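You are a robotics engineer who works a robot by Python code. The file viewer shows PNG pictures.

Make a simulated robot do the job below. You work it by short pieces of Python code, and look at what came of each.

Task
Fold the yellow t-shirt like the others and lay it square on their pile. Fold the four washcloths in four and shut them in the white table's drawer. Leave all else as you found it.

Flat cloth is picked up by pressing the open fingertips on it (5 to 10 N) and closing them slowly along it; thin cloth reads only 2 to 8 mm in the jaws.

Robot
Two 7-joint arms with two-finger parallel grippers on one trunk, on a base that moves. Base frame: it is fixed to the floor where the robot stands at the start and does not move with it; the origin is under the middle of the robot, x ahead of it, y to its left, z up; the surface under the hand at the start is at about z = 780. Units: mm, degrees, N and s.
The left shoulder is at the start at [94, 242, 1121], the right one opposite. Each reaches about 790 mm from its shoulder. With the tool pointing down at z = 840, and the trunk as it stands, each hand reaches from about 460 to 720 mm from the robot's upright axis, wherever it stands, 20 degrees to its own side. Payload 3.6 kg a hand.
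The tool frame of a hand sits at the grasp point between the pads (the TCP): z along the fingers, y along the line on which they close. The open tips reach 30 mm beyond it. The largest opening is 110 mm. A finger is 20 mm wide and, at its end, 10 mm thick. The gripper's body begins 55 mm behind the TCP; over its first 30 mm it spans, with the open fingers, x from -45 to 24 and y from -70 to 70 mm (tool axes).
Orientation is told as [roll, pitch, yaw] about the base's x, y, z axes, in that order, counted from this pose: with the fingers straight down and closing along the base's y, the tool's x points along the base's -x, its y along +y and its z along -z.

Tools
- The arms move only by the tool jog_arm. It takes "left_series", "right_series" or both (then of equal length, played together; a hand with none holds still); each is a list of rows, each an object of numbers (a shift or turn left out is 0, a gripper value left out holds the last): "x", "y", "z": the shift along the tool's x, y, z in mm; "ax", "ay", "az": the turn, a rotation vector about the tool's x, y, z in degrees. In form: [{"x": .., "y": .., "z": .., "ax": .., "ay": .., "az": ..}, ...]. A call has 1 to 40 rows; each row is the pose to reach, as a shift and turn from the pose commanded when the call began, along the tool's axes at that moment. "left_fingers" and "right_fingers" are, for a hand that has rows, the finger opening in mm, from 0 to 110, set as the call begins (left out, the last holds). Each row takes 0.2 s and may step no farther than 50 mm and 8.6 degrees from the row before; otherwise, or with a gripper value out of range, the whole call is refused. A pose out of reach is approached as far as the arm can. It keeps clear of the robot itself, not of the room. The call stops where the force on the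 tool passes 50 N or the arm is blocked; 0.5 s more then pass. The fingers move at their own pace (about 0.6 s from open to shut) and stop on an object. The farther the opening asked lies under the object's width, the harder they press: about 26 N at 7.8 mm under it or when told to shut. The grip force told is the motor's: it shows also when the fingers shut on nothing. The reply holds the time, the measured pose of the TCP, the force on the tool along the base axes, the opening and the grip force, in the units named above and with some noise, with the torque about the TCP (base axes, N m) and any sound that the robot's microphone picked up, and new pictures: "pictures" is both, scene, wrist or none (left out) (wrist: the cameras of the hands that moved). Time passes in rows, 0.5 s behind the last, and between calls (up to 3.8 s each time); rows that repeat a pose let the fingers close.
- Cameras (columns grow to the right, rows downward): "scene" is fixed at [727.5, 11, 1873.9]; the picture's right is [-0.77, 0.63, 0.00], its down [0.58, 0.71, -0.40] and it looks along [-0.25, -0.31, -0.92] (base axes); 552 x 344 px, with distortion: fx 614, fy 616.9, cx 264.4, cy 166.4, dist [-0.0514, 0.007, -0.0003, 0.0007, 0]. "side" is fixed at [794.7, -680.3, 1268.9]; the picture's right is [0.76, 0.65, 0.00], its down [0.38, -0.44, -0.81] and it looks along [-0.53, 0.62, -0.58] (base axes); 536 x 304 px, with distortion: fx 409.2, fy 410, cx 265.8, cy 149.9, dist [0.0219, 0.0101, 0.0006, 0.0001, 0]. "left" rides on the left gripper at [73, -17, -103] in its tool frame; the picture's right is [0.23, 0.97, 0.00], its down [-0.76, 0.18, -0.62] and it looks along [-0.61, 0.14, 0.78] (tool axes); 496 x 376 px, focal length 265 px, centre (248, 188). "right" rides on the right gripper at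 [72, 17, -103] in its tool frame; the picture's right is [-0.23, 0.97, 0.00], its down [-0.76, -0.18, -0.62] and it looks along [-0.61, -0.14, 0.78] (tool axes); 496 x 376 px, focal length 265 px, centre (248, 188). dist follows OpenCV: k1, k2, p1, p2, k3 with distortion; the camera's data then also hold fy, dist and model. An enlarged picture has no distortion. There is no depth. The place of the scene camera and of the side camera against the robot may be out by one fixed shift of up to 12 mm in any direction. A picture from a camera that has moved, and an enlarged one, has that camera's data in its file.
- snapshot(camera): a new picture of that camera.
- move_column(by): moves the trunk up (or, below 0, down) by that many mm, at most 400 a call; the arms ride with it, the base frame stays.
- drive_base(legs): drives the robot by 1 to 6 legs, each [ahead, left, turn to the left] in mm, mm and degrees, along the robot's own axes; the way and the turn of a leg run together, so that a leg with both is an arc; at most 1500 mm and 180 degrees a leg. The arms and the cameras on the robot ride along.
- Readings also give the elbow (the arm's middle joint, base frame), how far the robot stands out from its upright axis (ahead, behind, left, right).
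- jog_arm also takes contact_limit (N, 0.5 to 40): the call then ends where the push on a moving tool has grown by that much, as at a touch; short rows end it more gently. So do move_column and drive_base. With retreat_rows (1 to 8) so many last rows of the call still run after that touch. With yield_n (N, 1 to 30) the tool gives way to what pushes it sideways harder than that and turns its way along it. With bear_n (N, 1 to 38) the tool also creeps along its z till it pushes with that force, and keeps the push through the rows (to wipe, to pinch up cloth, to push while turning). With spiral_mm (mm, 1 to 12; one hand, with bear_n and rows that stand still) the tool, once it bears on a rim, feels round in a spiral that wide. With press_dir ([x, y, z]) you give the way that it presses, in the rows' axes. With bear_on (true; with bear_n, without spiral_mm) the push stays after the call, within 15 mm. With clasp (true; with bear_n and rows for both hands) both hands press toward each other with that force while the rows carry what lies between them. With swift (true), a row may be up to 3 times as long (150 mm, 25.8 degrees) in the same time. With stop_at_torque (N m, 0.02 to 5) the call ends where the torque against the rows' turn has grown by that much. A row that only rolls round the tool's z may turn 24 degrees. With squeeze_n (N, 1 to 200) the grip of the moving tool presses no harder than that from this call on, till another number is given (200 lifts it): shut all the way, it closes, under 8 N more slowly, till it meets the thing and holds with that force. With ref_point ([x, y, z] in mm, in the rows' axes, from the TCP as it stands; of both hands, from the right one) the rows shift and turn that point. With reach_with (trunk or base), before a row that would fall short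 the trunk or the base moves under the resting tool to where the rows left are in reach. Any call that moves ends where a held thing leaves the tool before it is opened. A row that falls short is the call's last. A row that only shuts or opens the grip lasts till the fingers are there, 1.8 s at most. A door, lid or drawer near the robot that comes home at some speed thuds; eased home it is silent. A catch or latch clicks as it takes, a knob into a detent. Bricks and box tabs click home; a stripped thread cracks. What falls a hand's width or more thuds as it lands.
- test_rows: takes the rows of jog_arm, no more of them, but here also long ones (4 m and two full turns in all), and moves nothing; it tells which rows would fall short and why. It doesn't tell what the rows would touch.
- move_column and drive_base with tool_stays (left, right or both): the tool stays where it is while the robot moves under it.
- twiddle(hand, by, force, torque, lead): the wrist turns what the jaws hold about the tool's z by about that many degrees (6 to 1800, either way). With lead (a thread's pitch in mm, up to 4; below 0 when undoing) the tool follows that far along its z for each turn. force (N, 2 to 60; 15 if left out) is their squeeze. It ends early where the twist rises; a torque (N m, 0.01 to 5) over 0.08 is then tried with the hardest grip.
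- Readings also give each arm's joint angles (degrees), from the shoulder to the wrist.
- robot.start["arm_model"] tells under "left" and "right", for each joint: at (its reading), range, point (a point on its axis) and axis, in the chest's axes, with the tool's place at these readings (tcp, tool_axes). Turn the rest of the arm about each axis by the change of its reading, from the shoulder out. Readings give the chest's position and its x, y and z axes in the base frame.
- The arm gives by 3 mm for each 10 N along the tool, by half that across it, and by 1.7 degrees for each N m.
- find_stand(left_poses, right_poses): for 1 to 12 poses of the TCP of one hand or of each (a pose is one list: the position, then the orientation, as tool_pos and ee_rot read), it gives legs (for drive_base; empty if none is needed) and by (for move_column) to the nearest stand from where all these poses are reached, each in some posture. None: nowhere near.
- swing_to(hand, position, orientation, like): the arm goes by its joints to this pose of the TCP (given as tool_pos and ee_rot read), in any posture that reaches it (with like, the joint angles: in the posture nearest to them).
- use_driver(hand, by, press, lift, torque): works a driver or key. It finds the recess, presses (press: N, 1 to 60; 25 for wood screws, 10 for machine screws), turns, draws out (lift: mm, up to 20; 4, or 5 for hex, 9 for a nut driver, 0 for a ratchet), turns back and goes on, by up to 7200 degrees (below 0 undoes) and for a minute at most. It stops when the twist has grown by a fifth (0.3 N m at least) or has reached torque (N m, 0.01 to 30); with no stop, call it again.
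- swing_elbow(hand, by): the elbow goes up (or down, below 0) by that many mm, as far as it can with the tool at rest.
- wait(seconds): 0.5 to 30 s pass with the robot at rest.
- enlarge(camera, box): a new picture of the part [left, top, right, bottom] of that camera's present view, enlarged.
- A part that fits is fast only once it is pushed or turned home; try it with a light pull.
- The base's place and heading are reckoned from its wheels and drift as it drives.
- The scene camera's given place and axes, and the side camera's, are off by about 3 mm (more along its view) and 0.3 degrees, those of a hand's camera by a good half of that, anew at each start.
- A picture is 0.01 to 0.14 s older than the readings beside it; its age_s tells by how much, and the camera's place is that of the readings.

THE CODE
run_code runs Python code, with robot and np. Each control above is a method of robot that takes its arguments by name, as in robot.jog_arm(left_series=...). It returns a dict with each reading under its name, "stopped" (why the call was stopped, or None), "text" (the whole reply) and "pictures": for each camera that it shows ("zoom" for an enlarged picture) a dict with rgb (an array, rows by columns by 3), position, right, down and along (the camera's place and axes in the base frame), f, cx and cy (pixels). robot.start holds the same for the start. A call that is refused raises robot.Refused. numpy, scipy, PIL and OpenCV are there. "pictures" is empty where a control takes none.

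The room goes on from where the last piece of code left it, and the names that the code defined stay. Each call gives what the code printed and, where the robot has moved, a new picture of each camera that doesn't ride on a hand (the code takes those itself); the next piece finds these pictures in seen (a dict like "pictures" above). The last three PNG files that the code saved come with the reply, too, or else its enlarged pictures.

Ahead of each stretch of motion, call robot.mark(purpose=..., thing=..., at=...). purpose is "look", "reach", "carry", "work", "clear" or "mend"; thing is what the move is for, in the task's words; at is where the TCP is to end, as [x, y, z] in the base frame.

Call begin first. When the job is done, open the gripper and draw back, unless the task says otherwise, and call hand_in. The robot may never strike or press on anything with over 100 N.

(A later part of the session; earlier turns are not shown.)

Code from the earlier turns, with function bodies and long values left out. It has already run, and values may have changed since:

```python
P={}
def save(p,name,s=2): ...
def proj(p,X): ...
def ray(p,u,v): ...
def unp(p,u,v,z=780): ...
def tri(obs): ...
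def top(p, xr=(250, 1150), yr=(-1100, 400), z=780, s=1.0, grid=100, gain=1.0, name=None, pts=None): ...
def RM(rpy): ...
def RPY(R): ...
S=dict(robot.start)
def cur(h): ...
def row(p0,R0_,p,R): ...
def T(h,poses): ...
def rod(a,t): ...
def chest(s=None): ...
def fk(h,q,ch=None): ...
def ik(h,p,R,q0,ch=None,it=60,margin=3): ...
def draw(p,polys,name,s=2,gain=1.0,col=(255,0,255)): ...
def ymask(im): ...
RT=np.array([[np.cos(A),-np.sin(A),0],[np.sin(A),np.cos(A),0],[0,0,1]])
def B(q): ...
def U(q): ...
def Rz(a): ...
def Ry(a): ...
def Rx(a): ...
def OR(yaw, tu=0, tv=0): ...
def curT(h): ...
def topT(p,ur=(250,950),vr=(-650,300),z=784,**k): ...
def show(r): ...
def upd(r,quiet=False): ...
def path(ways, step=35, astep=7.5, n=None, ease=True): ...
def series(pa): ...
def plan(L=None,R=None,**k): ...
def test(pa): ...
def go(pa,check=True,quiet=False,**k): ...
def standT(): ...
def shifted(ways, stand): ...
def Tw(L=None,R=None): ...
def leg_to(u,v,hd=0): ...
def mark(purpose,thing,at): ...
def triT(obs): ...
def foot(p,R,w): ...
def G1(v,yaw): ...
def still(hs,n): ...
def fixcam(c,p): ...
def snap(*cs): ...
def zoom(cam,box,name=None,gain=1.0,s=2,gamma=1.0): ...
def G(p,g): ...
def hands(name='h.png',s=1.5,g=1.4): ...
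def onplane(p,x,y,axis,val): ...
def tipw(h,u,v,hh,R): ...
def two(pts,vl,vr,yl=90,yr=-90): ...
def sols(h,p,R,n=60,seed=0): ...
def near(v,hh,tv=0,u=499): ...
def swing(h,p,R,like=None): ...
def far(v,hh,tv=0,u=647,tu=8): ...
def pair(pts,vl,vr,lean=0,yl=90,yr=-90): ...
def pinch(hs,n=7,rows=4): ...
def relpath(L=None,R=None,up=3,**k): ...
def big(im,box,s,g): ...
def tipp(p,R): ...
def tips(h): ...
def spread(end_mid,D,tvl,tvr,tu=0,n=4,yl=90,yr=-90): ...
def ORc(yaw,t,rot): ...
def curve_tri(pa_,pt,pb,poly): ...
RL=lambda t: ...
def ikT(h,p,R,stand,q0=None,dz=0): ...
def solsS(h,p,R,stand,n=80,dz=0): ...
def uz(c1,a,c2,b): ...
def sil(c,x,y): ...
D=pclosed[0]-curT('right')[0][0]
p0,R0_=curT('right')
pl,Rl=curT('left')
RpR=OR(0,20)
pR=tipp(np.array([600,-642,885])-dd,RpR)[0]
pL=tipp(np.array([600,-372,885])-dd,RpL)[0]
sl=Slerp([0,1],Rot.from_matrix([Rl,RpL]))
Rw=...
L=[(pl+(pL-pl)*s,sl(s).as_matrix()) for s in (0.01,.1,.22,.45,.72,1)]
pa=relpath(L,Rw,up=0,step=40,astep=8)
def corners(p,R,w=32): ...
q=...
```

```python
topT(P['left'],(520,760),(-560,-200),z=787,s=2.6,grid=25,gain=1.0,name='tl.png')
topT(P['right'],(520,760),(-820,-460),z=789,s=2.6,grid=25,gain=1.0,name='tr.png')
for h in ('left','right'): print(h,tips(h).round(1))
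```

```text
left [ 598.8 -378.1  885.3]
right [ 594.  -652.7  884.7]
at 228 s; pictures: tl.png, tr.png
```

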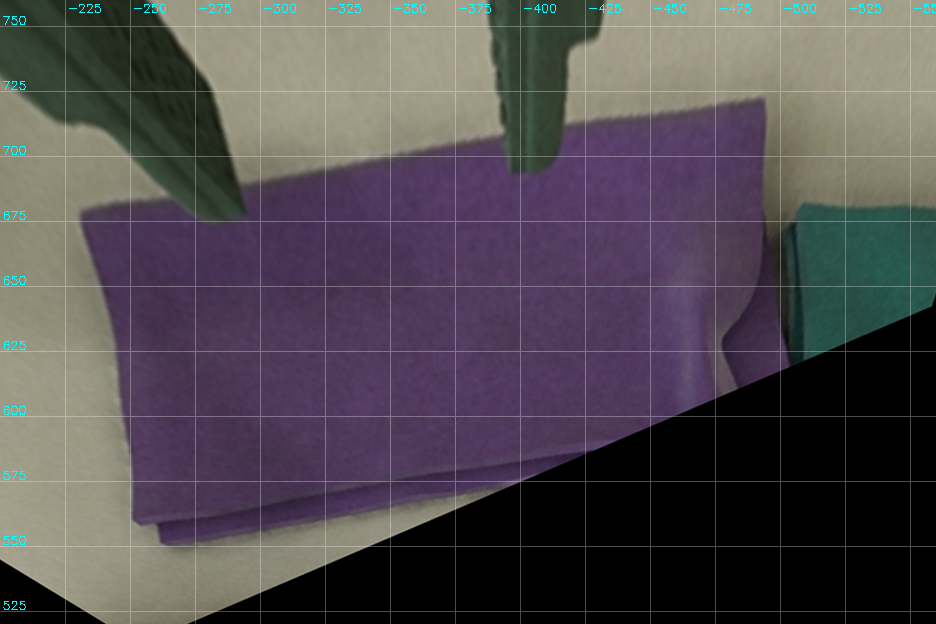

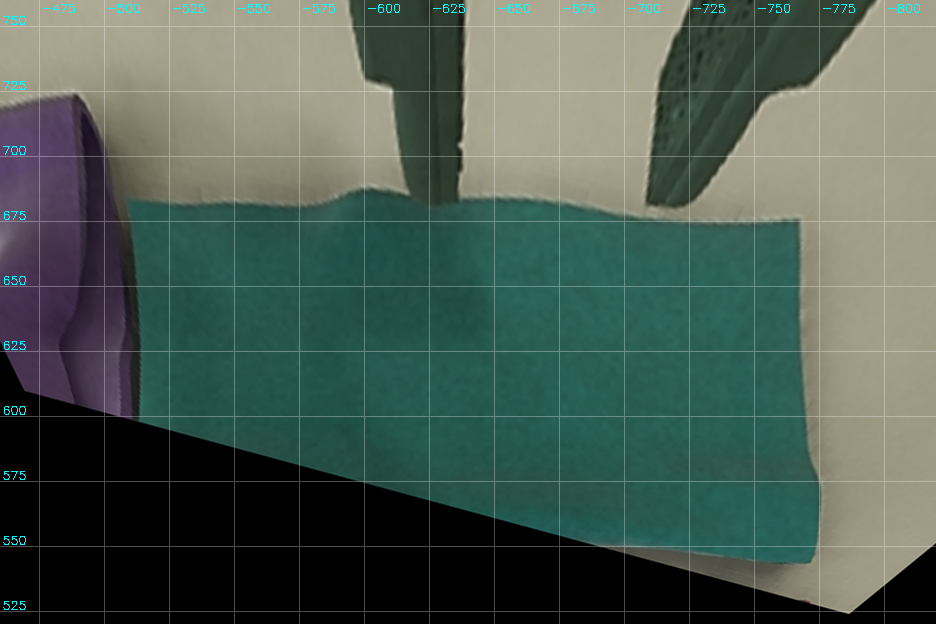

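```python
def pinch2(hs,n=8,rows=4):
    pd=[float(a) for a in curT(hs[0])[1].T@np.array([0,0,-1.])]
    r=upd(robot.jog_arm(**still(hs,rows),bear_n=n,press_dir=pd),True)
    for k in range(2):
        if all(r[h+'_contact_force'][2]>n*.62 for h in hs):break
        r=upd(robot.jog_arm(**still(hs,3),bear_n=n,press_dir=pd),True)
    print('pressed',[(h,tips(h).round(1).tolist(),r[h+'_contact_force']) for h in hs])
    if not all(r[h+'_contact_force'][2]>n*.55 for h in hs): raise RuntimeError('no press')
    return upd(robot.jog_arm(**still(hs,5),bear_n=n,press_dir=pd,squeeze_n=20,**{h+'_fingers':0 for h in hs}))
RpL=Rz(9)@OR(0,20);RpR=Rz(-1)@OR(0,20)
L=[tipw('left',640,-374.5,45,RpL),tipw('left',647,-373.5,9,RpL)]
Rw=[tipw('right',621,-641,45,RpR),tipw('right',627,-640,9,RpR)]
pa=plan(L,Rw,step=26);print(test(pa))
mark('reach','purple and teal washcloths',Rw[-1][0])
r=go(pa,right_fingers=52)
print(tips('left').round(1),tips('right').round(1))
snap('left','right');hands('h0.png')
```

```text
every row is in reach
t 230.1 stopped: None
  left uvz [ 636.9 -374.5  817.9] rpy [-0.2, -20.1, 5.3] F [-0.3, -0.2, 0.3] w 51.8 g 0.1 q [100, 4, -124, 40, -96, 62, -148]
  right uvz [ 616.3 -640.   820.3] rpy [0.0, -20.1, -4.6] F [0.0, 0.0, 0.2] w 51.8 g 0.0 q [66, 1, -29, 53, 47, -102, 54]
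   left joints allow a turn about the tool's z of : [20.0, -320.0]
   right joints allow a turn about the tool's z of : [140.0, -230.0]
[ 647.1 -373.   789.7] [ 626.6 -640.2  792.1]
at 230 s; pictures: scene, side, h0.png
```

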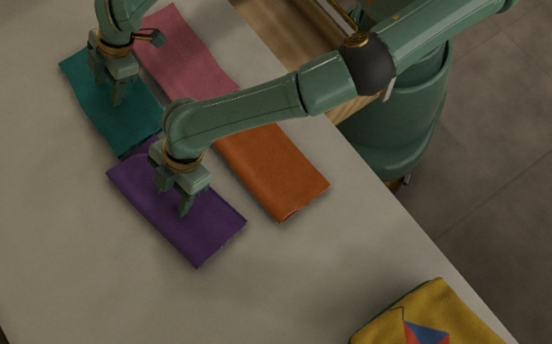

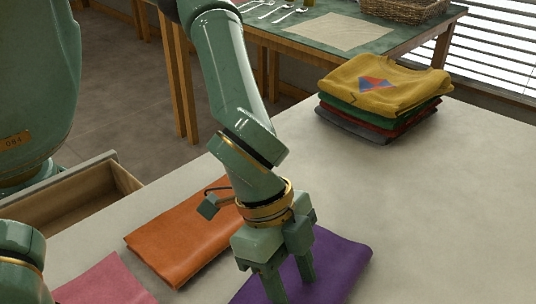

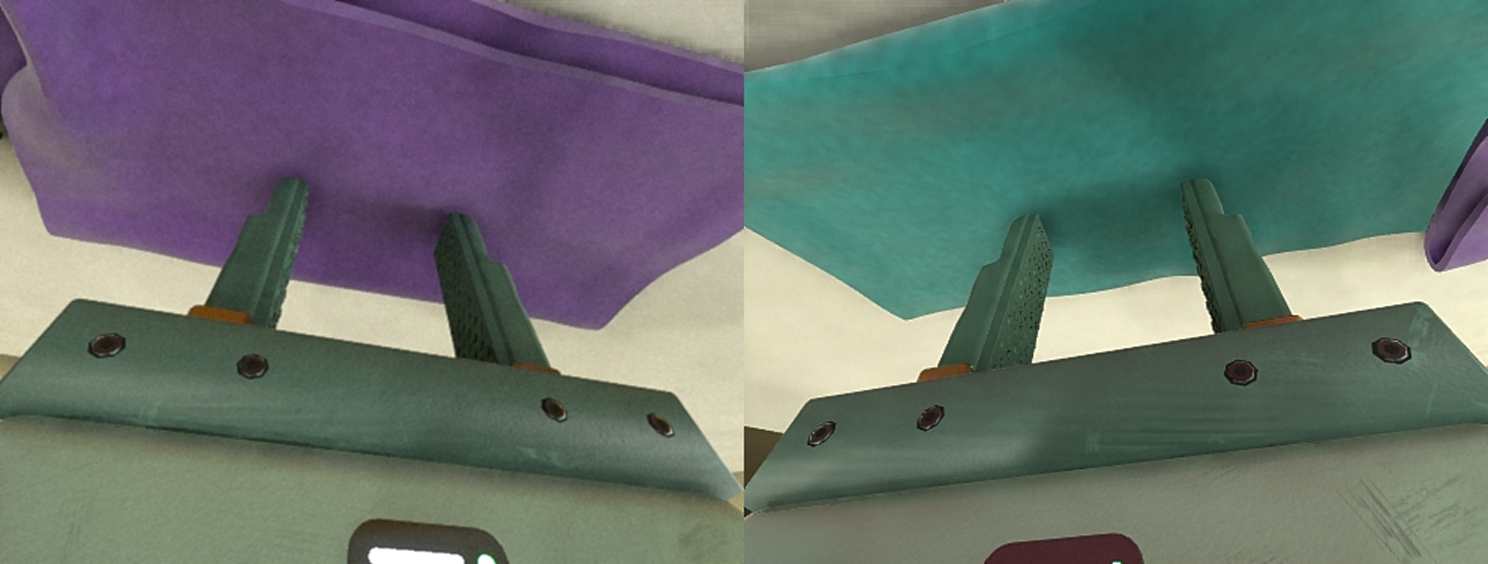

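```python
r=pinch2(['left','right'],8)
snap('left','right');hands('h0.png')
zoom('side',[180,190,400,304],'z2.png',1.3);zoom('scene',[40,0,350,280],'z1.png',1.6)
```

```text
pressed [('left', [647.5, -372.9, 785.3], [-0.7, 0.8, 5.6]), ('right', [626.3, -639.4, 785.4], [-0.3, -0.7, 6.4])]
t 233.6 stopped: None
  left uvz [ 637.  -374.6  814.7] rpy [-0.1, -20.1, 5.3] F [-0.6, 0.8, 8.2] w 10.8 g 17.1 q [99, 3, -124, 38, -96, 62, -150]
  right uvz [ 615.7 -638.9  813.7] rpy [-0.2, -20.3, -4.6] F [-0.5, -0.9, 7.9] w 10.4 g 18.7 q [66, 0, -29, 52, 46, -100, 54]
   left_mean force : [-0.95, 0.19, 9.08]
   right_mean force : [-0.38, -0.17, 7.82]
   left joints allow a turn about the tool's z of : [20.0, -320.0]
   right joints allow a turn about the tool's z of : [140.0, -230.0]
at 235 s; pictures: scene, side, h0.png, z2.png, z1.png
```

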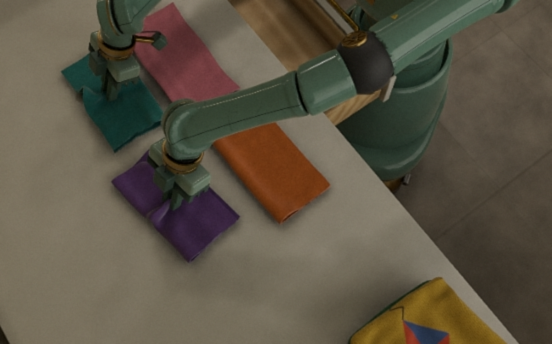

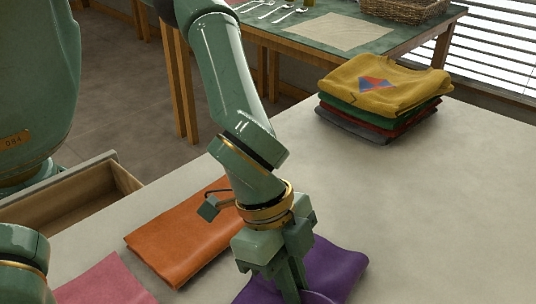

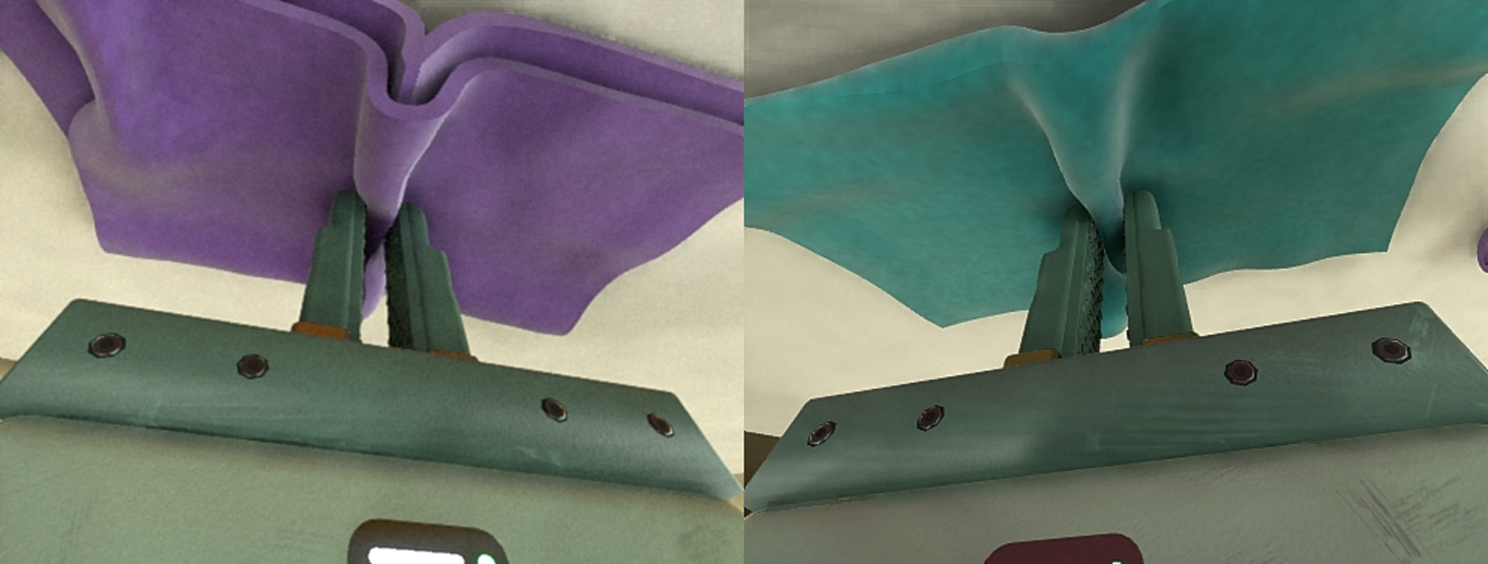

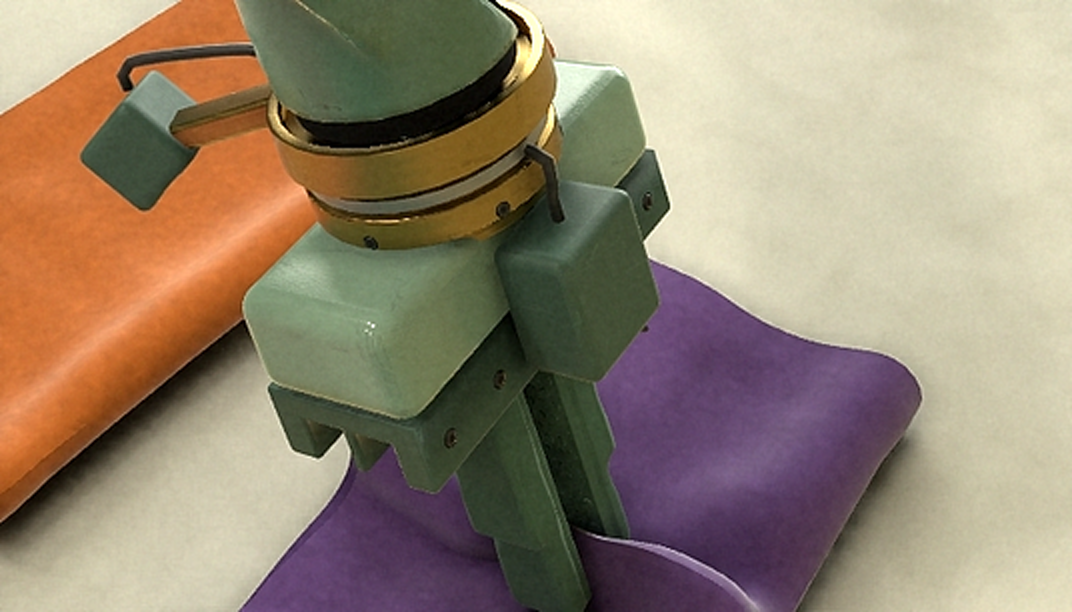

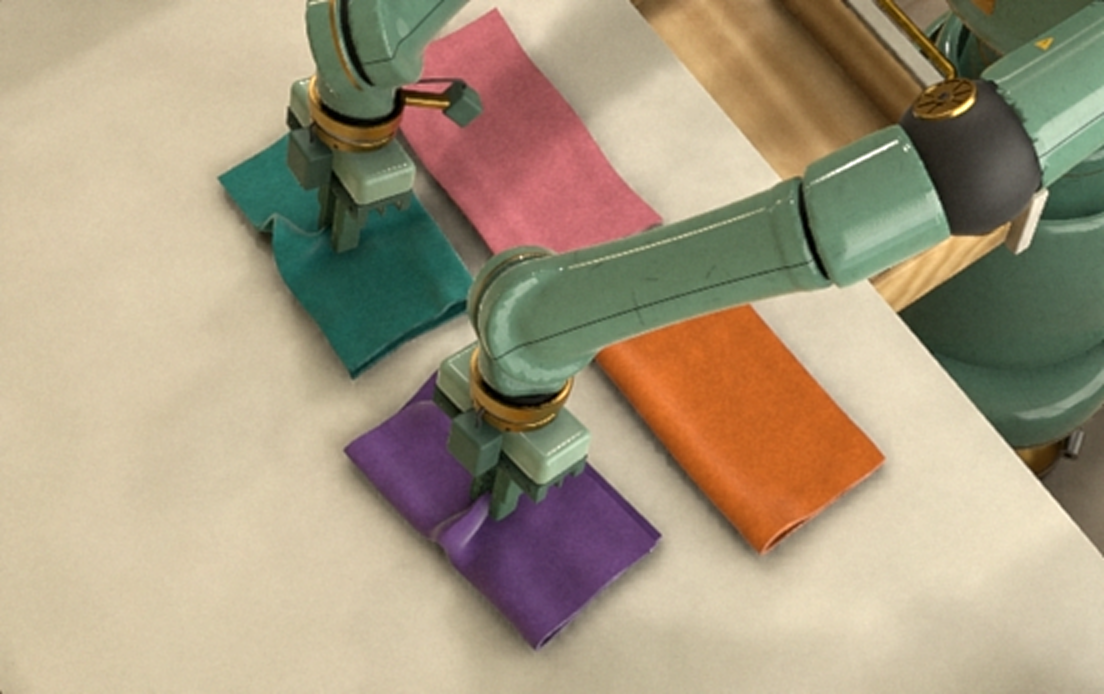

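```python
a,b=tips('left'),tips('right')
L=[tipp(a+[0,0,18],RpL),tipp(a+[-4,-1,100],RpL),tipp((612,-385,958),Rz(3)@OR(0,17))]
Rw=[tipp(b+[0,0,18],RpR),tipp(b+[-3,0,100],RpR),tipp((605,-632,958),OR(0,17))]
pa=plan(L,Rw,step=17);print(len(pa['left']),test(pa))
mark('work','purple and teal washcloths',Rw[-1][0])
r=go(pa,squeeze_n=200)
snap('left','right');hands('h0.png')
zoom('side',[60,130,400,304],'z2.png',1.3);zoom('scene',[20,0,300,230],'z1.png',1.6)
```

```text
12 every row is in reach
t 241.3 stopped: None
  left uvz [ 603.6 -386.5  981.6] rpy [0.0, -16.6, -0.1] F [0.2, -0.2, -0.4] w 8.6 g 25.3 q [122, 11, -122, 59, -93, 78, -155]
  right uvz [ 597.8 -633.3  981.4] rpy [0.2, -16.9, -3.6] F [-0.1, 0.1, -0.4] w 8.3 g 24.0 q [77, -6, -15, 63, 64, -142, 72]
   left joints allow a turn about the tool's z of : [10.0, -330.0]
   right joints allow a turn about the tool's z of : [120.0, -250.0]
at 242 s; pictures: scene, side, h0.png, z2.png, z1.png
```

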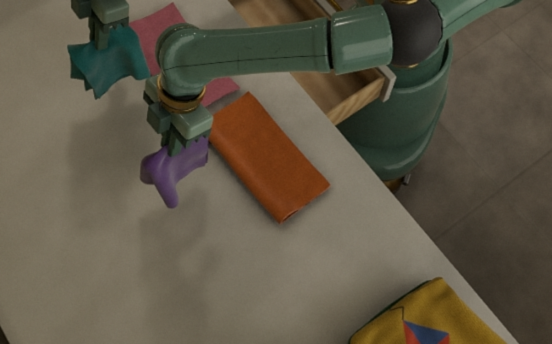

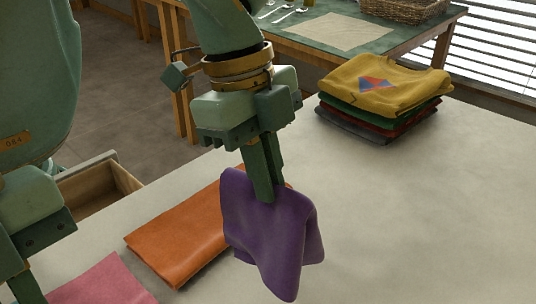

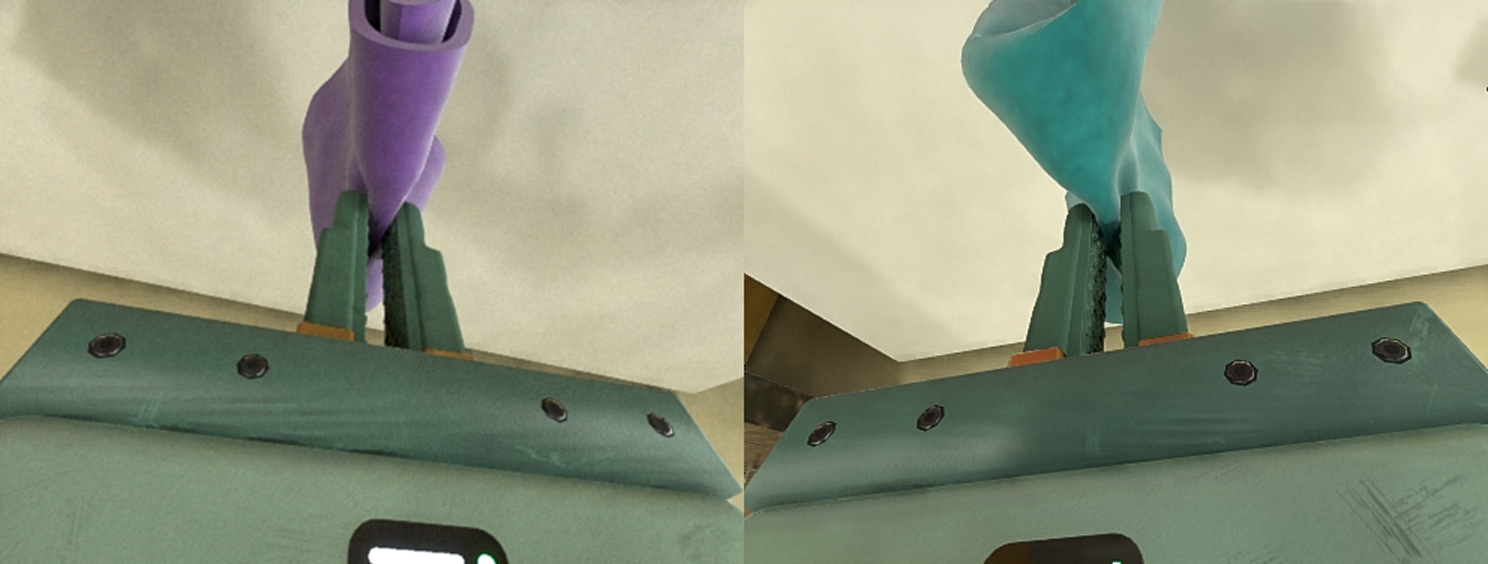

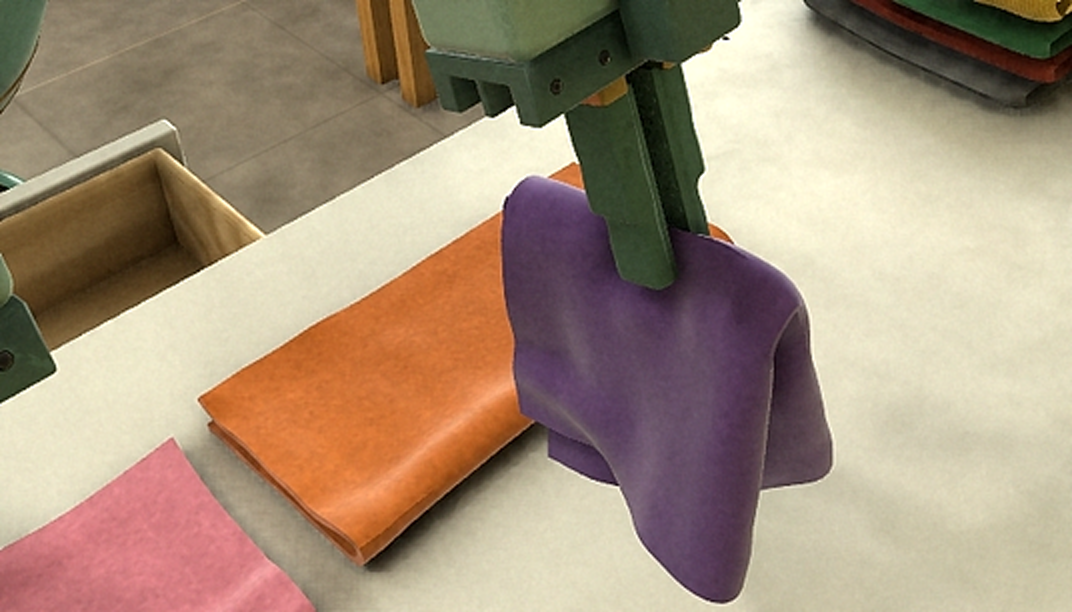

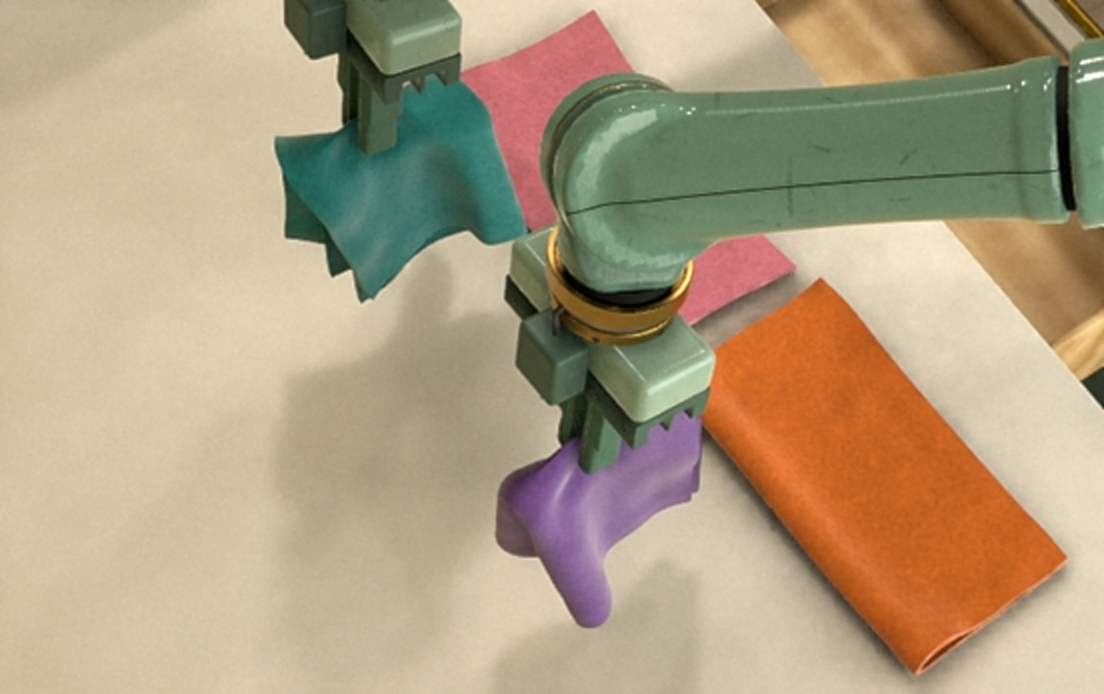

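```python
z2=zoom('side',[60,130,400,304]);z1=zoom('scene',[20,0,300,230])
h_=lambda c,x,y:(c,x/2,y/2)
print('tips',tips('left').round(1),tips('right').round(1))
print('purple left tube corner',triT([h_(z2,820,472),h_(z1,595,622)]))
print('purple right tube corner',triT([h_(z2,728,598),h_(z1,520,552)]))
print('purple near corners',triT([h_(z2,549,457),h_(z1,690,500)]))
print('finger tip',triT([h_(z2,655,285),h_(z1,570,440)]))
# drawer inner corner edge: top and bottom
t=onplane(z2,158/2,155/2,0,343-D);b=onplane(z2,180/2,243/2,0,343-D);print(t,b)
t=onplane(z2,158/2,155/2,1,-370);b=onplane(z2,180/2,243/2,1,-370);print(t,b)
print('panel',onplane(z2,167/2,120/2,0,322-D))
```

```text
tips [ 612.1 -386.   952.9] [ 606.5 -633.2  952.7]
purple left tube corner (array([ 654.5, -341.8,  841.5]), array([1.6, 1.6]))
purple right tube corner (array([ 665.4, -408.5,  836.8]), array([0.1, 0.1]))
purple near corners (array([ 553.6, -392.6,  805.9]), array([4.8, 4.8]))
finger tip (array([ 616.2, -396.7,  955.3]), array([0.2, 0.2]))
[ 124.3 -366.7  735.4] [ 124.3 -368.3  658.1]
[ 133.2 -370.   742. ] [ 128.8 -370.   662. ]
panel [ 103.3 -346.4  743.5]
at 244 s; pictures: 561_zoom.png, 562_zoom.png
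```

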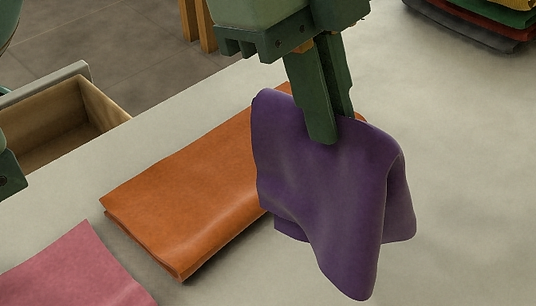

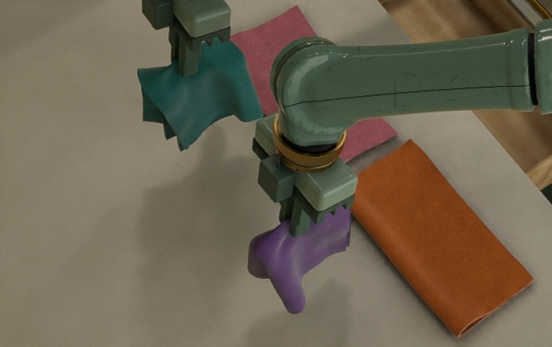

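```python
st2=(-285,-540,0)
# check the later poses from that stand first
qL=S['left_joint angles'];qR=S['right_joint angles']
for h,q,ws in (('left',qL,[tipp((218,-380,900),OR(0,15)),tipp((218,-575,785),OR(0,15,0)),tipp((218,-408,680),OR(0,14,-15)),tipp((465,-351,785),OR(2,28))]),
               ('right',qR,[tipp((218,-545,785),OR(0,15)),tipp((218,-728,680),OR(0,14,15)),tipp((130,-700,720),OR(0,0)),tipp((15,-700,720),OR(0,-10)),tipp((480,-633,785),OR(0,28))])):
    for p,R in ws:
        q,e=ikT(h,p,R,st2,q);print(h,p.round(),q.round(),round(e))
mark('carry','purple and teal washcloths',(392,-667,981))
r=upd(robot.drive_base(legs=[leg_to(*st2)]))
print(standT(),tips('left').round(),tips('right').round())
```

```text
left [ 210. -380.  929.] [ 133.   32. -129.  117. -110.   67. -118.] 0
left [ 210. -575.  814.] [ 111.   -3. -124.   90. -115.   66. -102.] 0
left [ 211. -400.  708.] [  99.   29. -134.  100. -132.   35.  -94.] 0
left [ 451. -351.  811.] [ 103.   11. -133.   47.  -89.   43. -149.] 0
right [ 210. -545.  814.] [  37.  -11.  -34.   97.   55. -147.   93.] 0
right [ 211. -736.  708.] [  24.   21.  -19.  101.   65. -103.   58.] 0
right [ 130. -700.  750.] [  28.   19.  -32.  114.   93. -154.  106.] 0
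right [  20. -700.  750.] [  24.   31.  -43.  128.  111. -157.  129.] 0
right [ 466. -633.  811.] [ 82.  -9. -40.  17.  42. -67.  42.] 0
t 245.5 stopped: None
  left uvz [ 398.3 -414.1  982.2] rpy [0.0, -16.8, 0.3] F [-0.1, -0.2, -0.3] w 8.6 g 25.9 q [122, 11, -122, 59, -93, 78, -155]
  right uvz [ 393.6 -661.5  982.4] rpy [0.2, -17.0, -3.2] F [-0.4, -0.1, -0.2] w 8.3 g 23.7 q [77, -6, -15, 63, 64, -142, 72]
(array([-287.87407118, -539.05941151,    0.        ]), np.float64(0.25)) [ 407. -414.  953.] [ 402. -661.  954.]
at 246 s; pictures: scene, side
```

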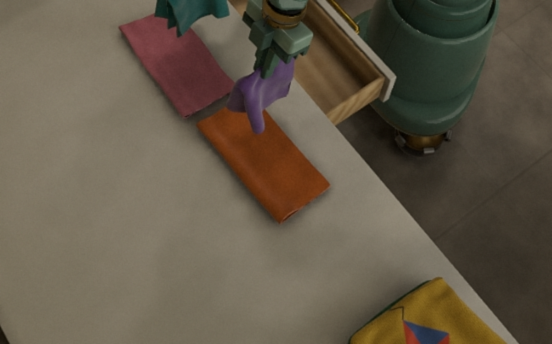

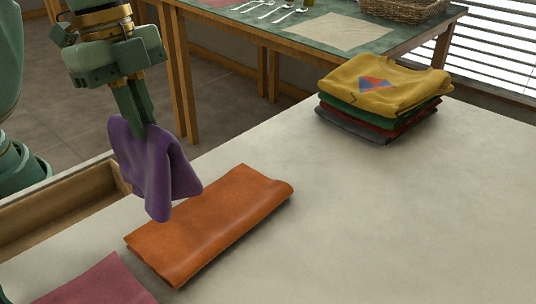

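```python
L=[tipp((300,-395,945),OR(1,17)),tipp((235,-378,935),OR(0,17)),tipp((218,-372,930),OR(0,17)),tipp((216,-372,925),OR(0,17))]
Rw=[tipp((300,-620,940),OR(0,17)),tipp((228,-580,905),OR(0,18)),tipp((214,-560,850),OR(0,17)),tipp((215,-550,792),OR(0,15))]
pa=plan(L,Rw,step=26);t=test(pa);print(len(pa['left']),t)
if 'every row' in t:
    mark('carry','teal washcloth',Rw[-1][0])
    r=go(pa)
    print(tips('left').round(),tips('right').round(),U(S['right_elbow']).round())
    snap('left','right');hands('h0.png')
    zoom('scene',[190,0,420,145],'z1.png',1.8);zoom('side',[0,80,200,290],'z2.png',1.5)
```

```text
14 every row is in reach
t 251.5 stopped: None
  left uvz [ 207.4 -372.1  953.5] rpy [-0.1, -16.9, -3.6] F [0.1, -0.1, -0.2] w 8.3 g 26.3 q [135, 35, -127, 120, -111, 70, -119]
  right uvz [ 207.9 -549.9  820.5] rpy [0.2, -15.3, -3.5] F [0.0, 0.1, -0.2] w 8.3 g 23.8 q [72, 14, -77, 100, 86, -118, 117]
   left joints allow a turn about the tool's z of : [50.0, -330.0]
   right joints allow a turn about the tool's z of : [50.0, -290.0]
[ 216. -372.  925.] [ 216. -550.  792.] [  80. -828.  972.]
at 252 s; pictures: scene, side, h0.png, z1.png, z2.png
```

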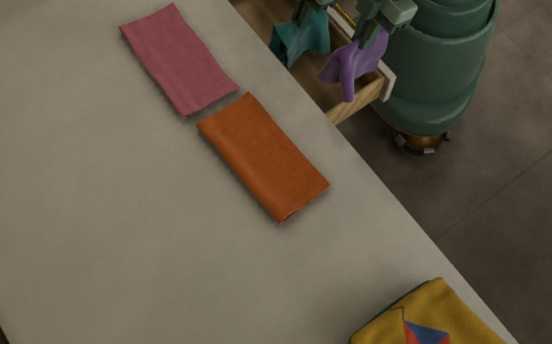

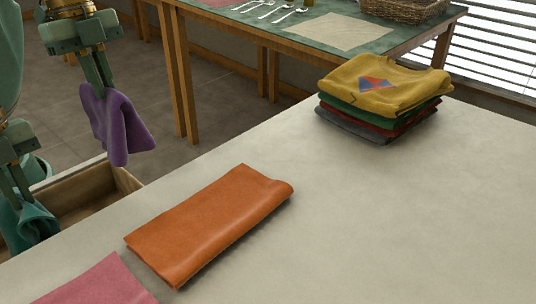

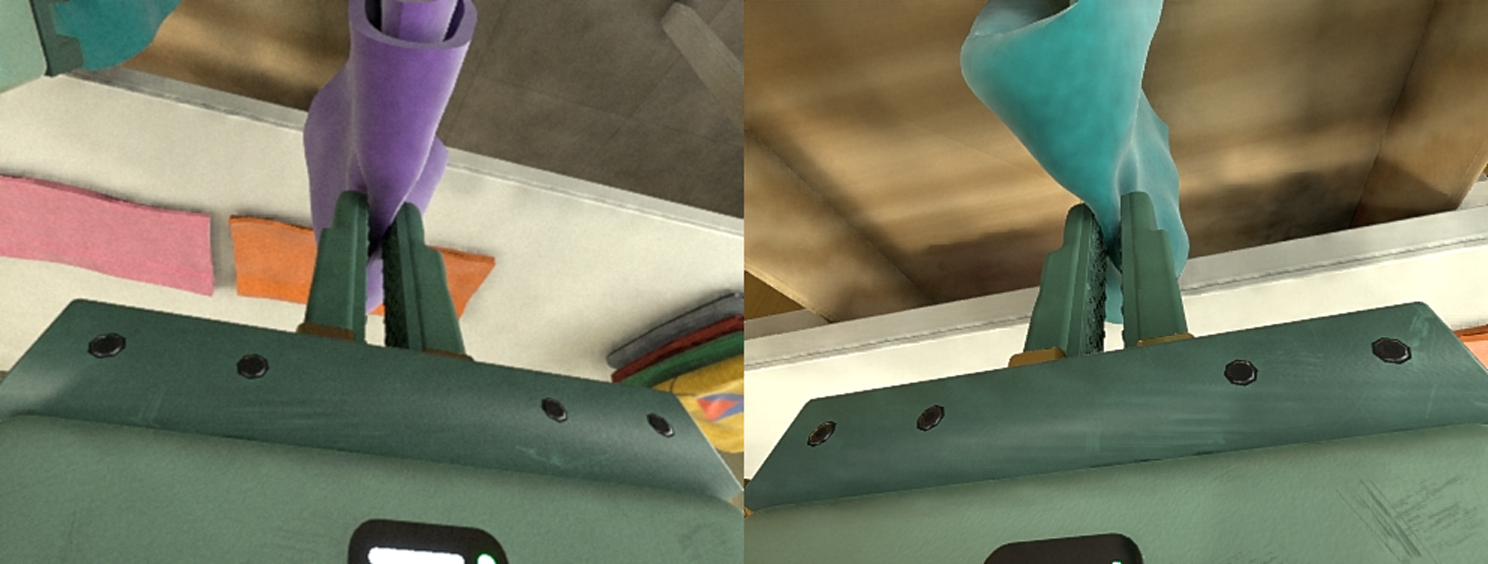

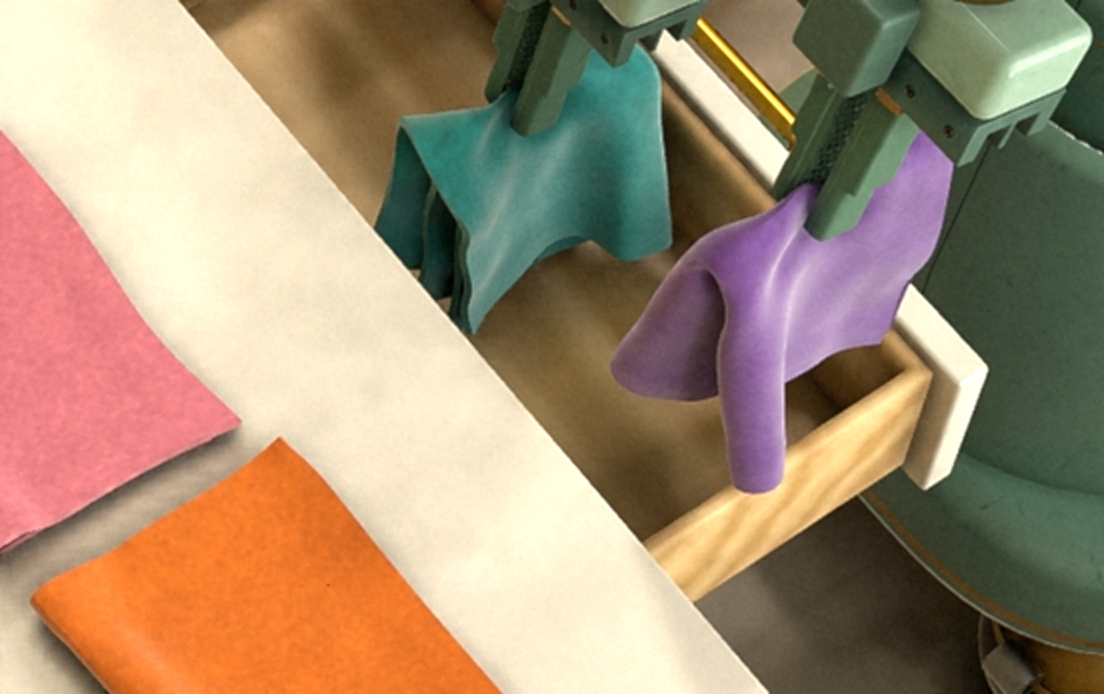

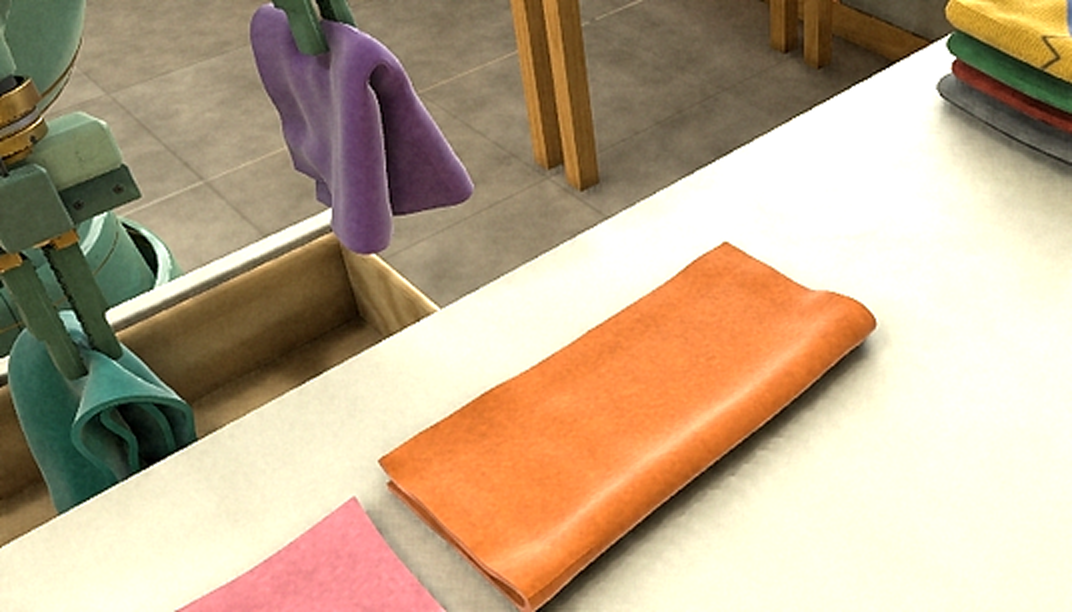

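```python
topT(P['right'],(100,650),(-830,-310),z=660,s=1.6,grid=50,gain=1.6,name='tr.png')
zoom('right',[0,60,496,260],'z3.png',1.8)
```

```text
at 252 s; pictures: tr.png, z3.png
```

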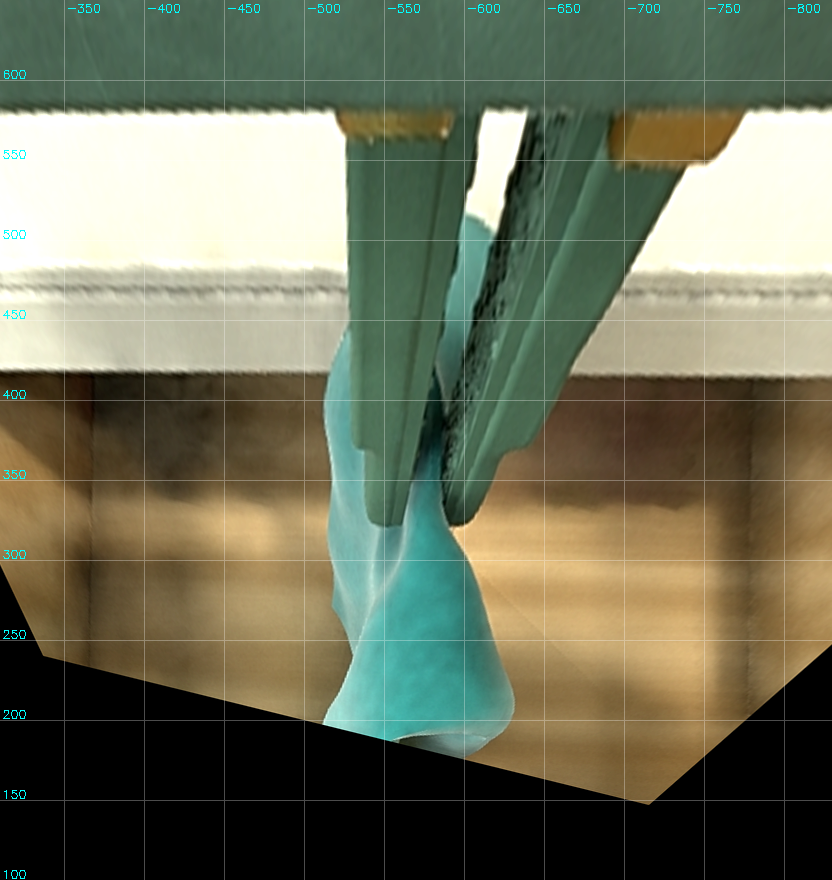

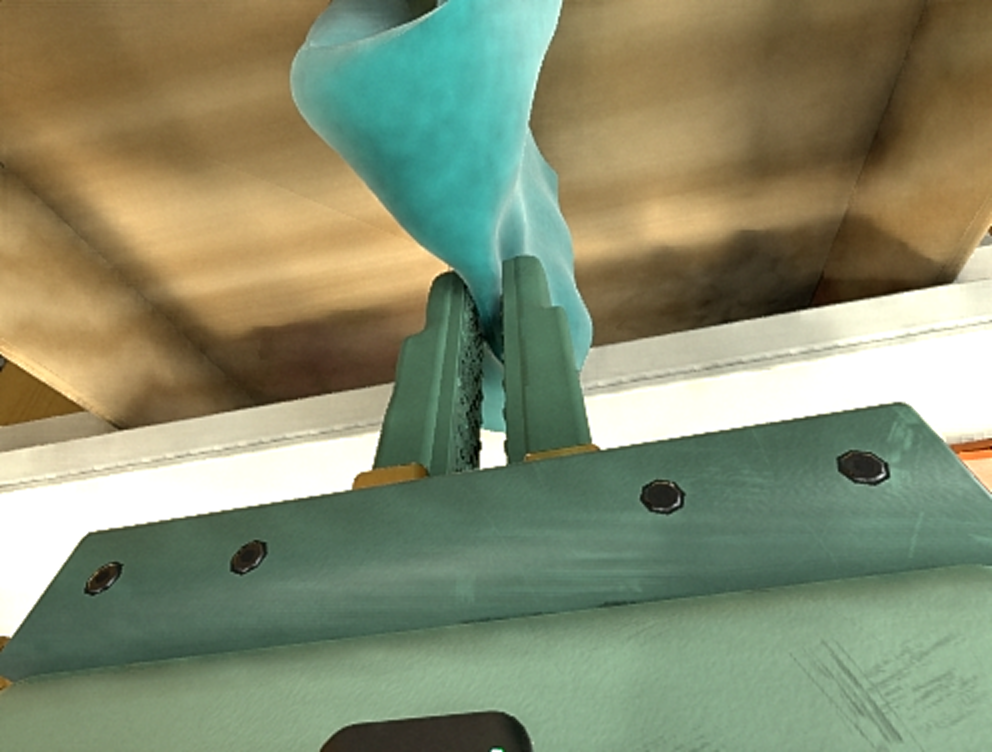

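```python
Rw=[tipp((214,-570,773),OR(0,15,3)),tipp((214,-620,747),OR(0,15,8)),tipp((214,-682,710),OR(0,15,13)),tipp((214,-730,685),OR(0,15,15))]
pa=plan(R=Rw,step=15);t=test(pa);print(len(pa['right']),t)
c=corners(*Rw[-1],w=8);print(c.round()[[0,2,4,6]])
mark('work','teal washcloth',Rw[-1][0])
r=go(pa)
print(tips('right').round(),U(S['right_elbow']).round())
snap('left','right');hands('h0.png',g=1.3)
z1=zoom('scene',[190,0,420,145],'z1.png',1.8)
```

```text
16 every row is in reach
[[ 235. -822.  757.]
 [ 235. -687.  794.]
 [ 169. -817.  740.]
 [ 169. -682.  776.]]
t 255.6 stopped: None
  left uvz [ 207.4 -372.1  953.6] rpy [-0.1, -16.9, -3.6] F [0.1, -0.2, 0.1] w 8.3 g 26.0 q [135, 35, -127, 120, -111, 70, -119]
  right uvz [ 205.2 -737.9  713.6] rpy [15.0, -14.2, -7.4] F [0.0, 0.5, 0.3] w 8.3 g 23.2 q [50, 47, -65, 104, 71, -73, 74]
   right joints allow a turn about the tool's z of : [100.0, -250.0]
[ 213. -731.  686.] [ -40. -990.  947.]
at 256 s; pictures: scene, side, h0.png, z1.png
```

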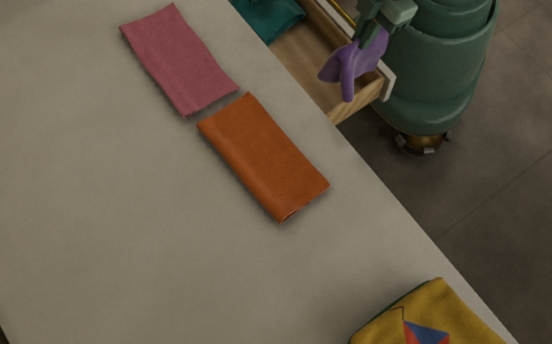

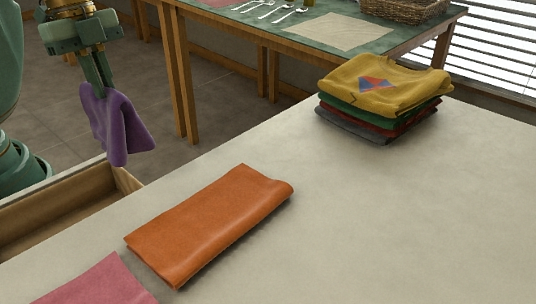

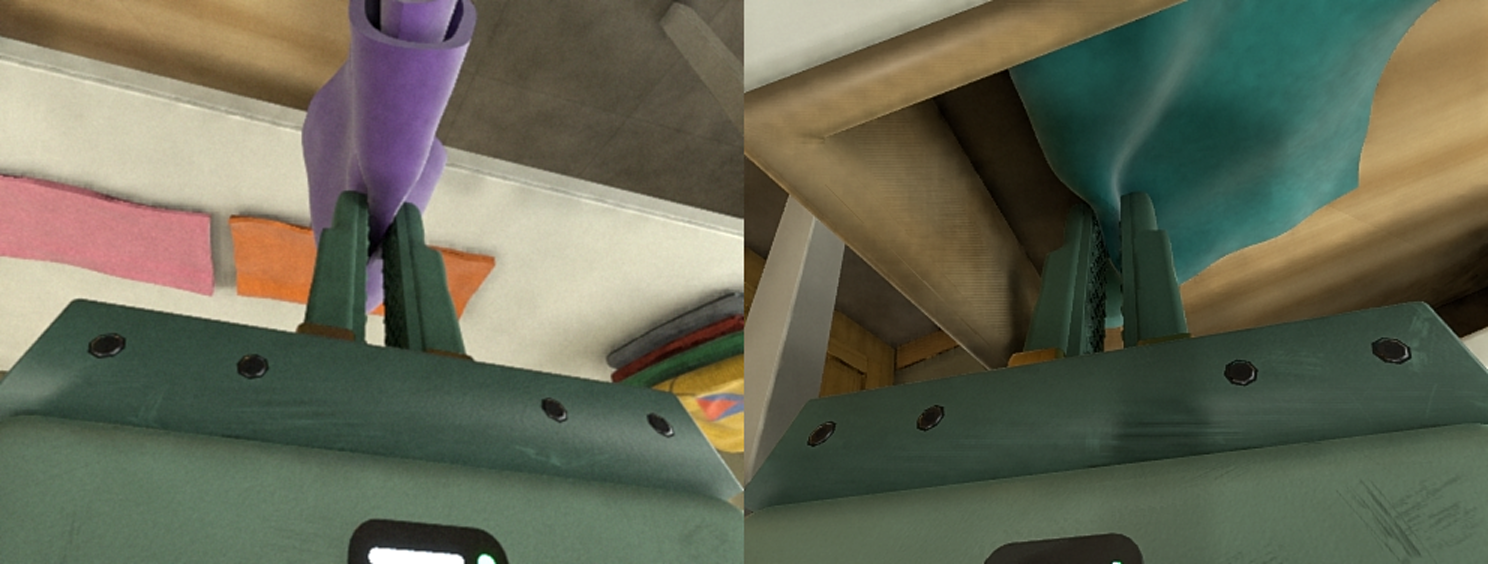

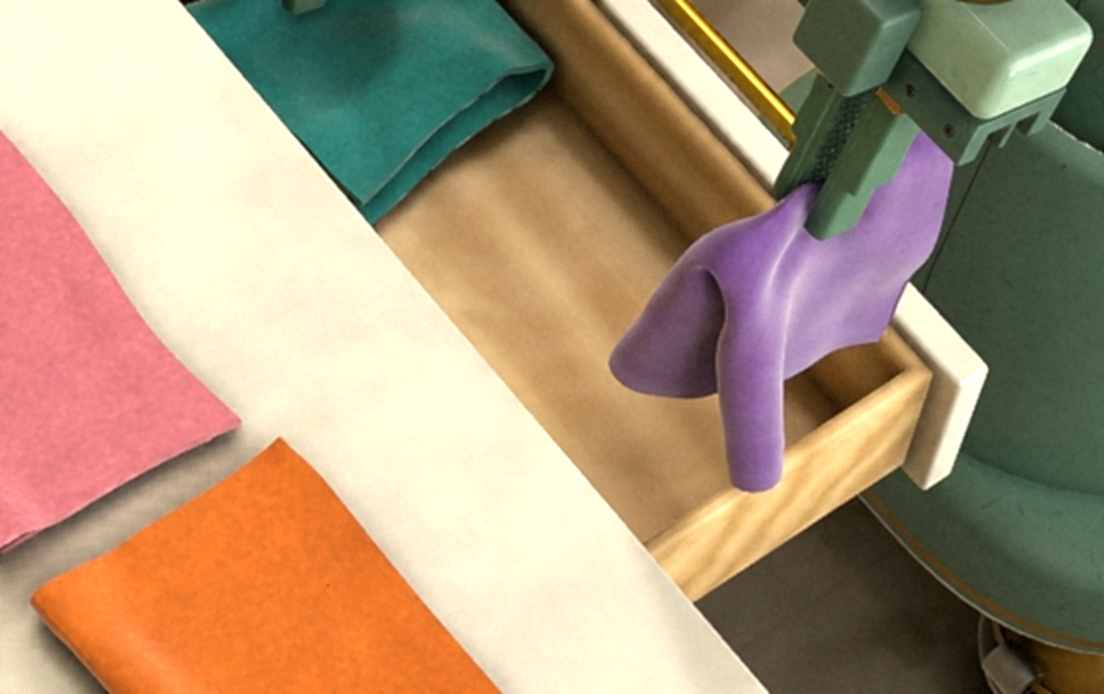

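```python
Rw=[tipp((212,-732,704),OR(0,15,14)),tipp((208,-736,735),OR(0,15,10)),tipp((205,-738,800),OR(0,12,3))]
pa=relpath(None,Rw,up=2,step=16);t=test(pa);print(len(pa['right']),t)
mark('clear','teal washcloth',Rw[-1][0])
r=go(pa,right_fingers=21)
snap('right');save(G(P['right'],1.4)['rgb'],'r.png',2)
z1=zoom('scene',[190,0,420,145],'z1.png',1.8)
topT(P['right'],(100,350),(-830,-530),z=675,s=2.6,grid=25,gain=1.6,name='tr.png')
```

```text
10 every row is in reach
t 258.0 stopped: None
  left uvz [ 207.5 -372.2  953.5] rpy [-0.1, -16.9, -3.6] F [0.1, -0.2, 0.0] w 8.3 g 25.6 q [135, 35, -127, 120, -111, 70, -119]
  right uvz [ 197.8 -740.8  829.4] rpy [3.4, -11.9, -4.2] F [0.0, -0.1, -0.2] w 21.2 g 0.1 q [67, 49, -68, 116, 92, -105, 96]
   right joints allow a turn about the tool's z of : [70.0, -260.0]
Traceback (most recent call last):
  File "code122", line 5, in <module>
    snap('right');save(G(P['right'],1.4)['rgb'],'r.png',2)
                       ~~~~~~~~~~~~~~~~~^^^^^^^
IndexError: only integers, slices (`:`), ellipsis (`...`), numpy.newaxis (`None`) and integer or boolean arrays are valid indices
at 258 s; pictures: scene, side
```

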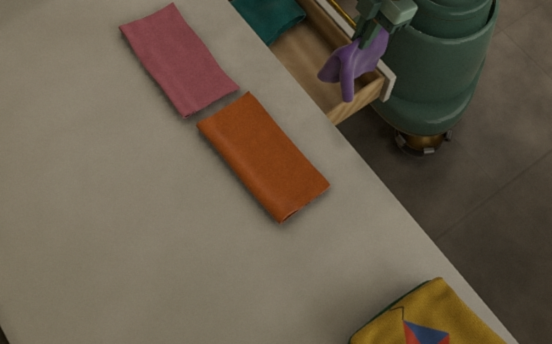

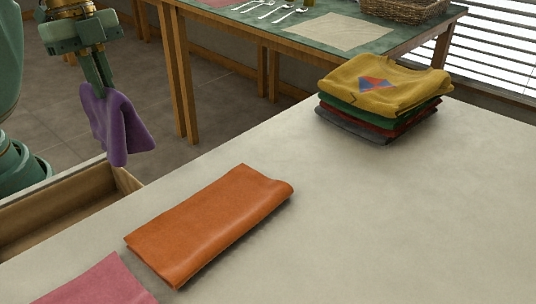

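```python
snap('right');save(G(P['right'],1.4),'r.png',2)
z1=zoom('scene',[220,0,340,75],'z1.png',2.0)
topT(P['right'],(100,350),(-830,-530),z=675,s=2.6,grid=25,gain=1.6,name='tr.png')
```

```text
at 258 s; pictures: r.png, z1.png, tr.png
```

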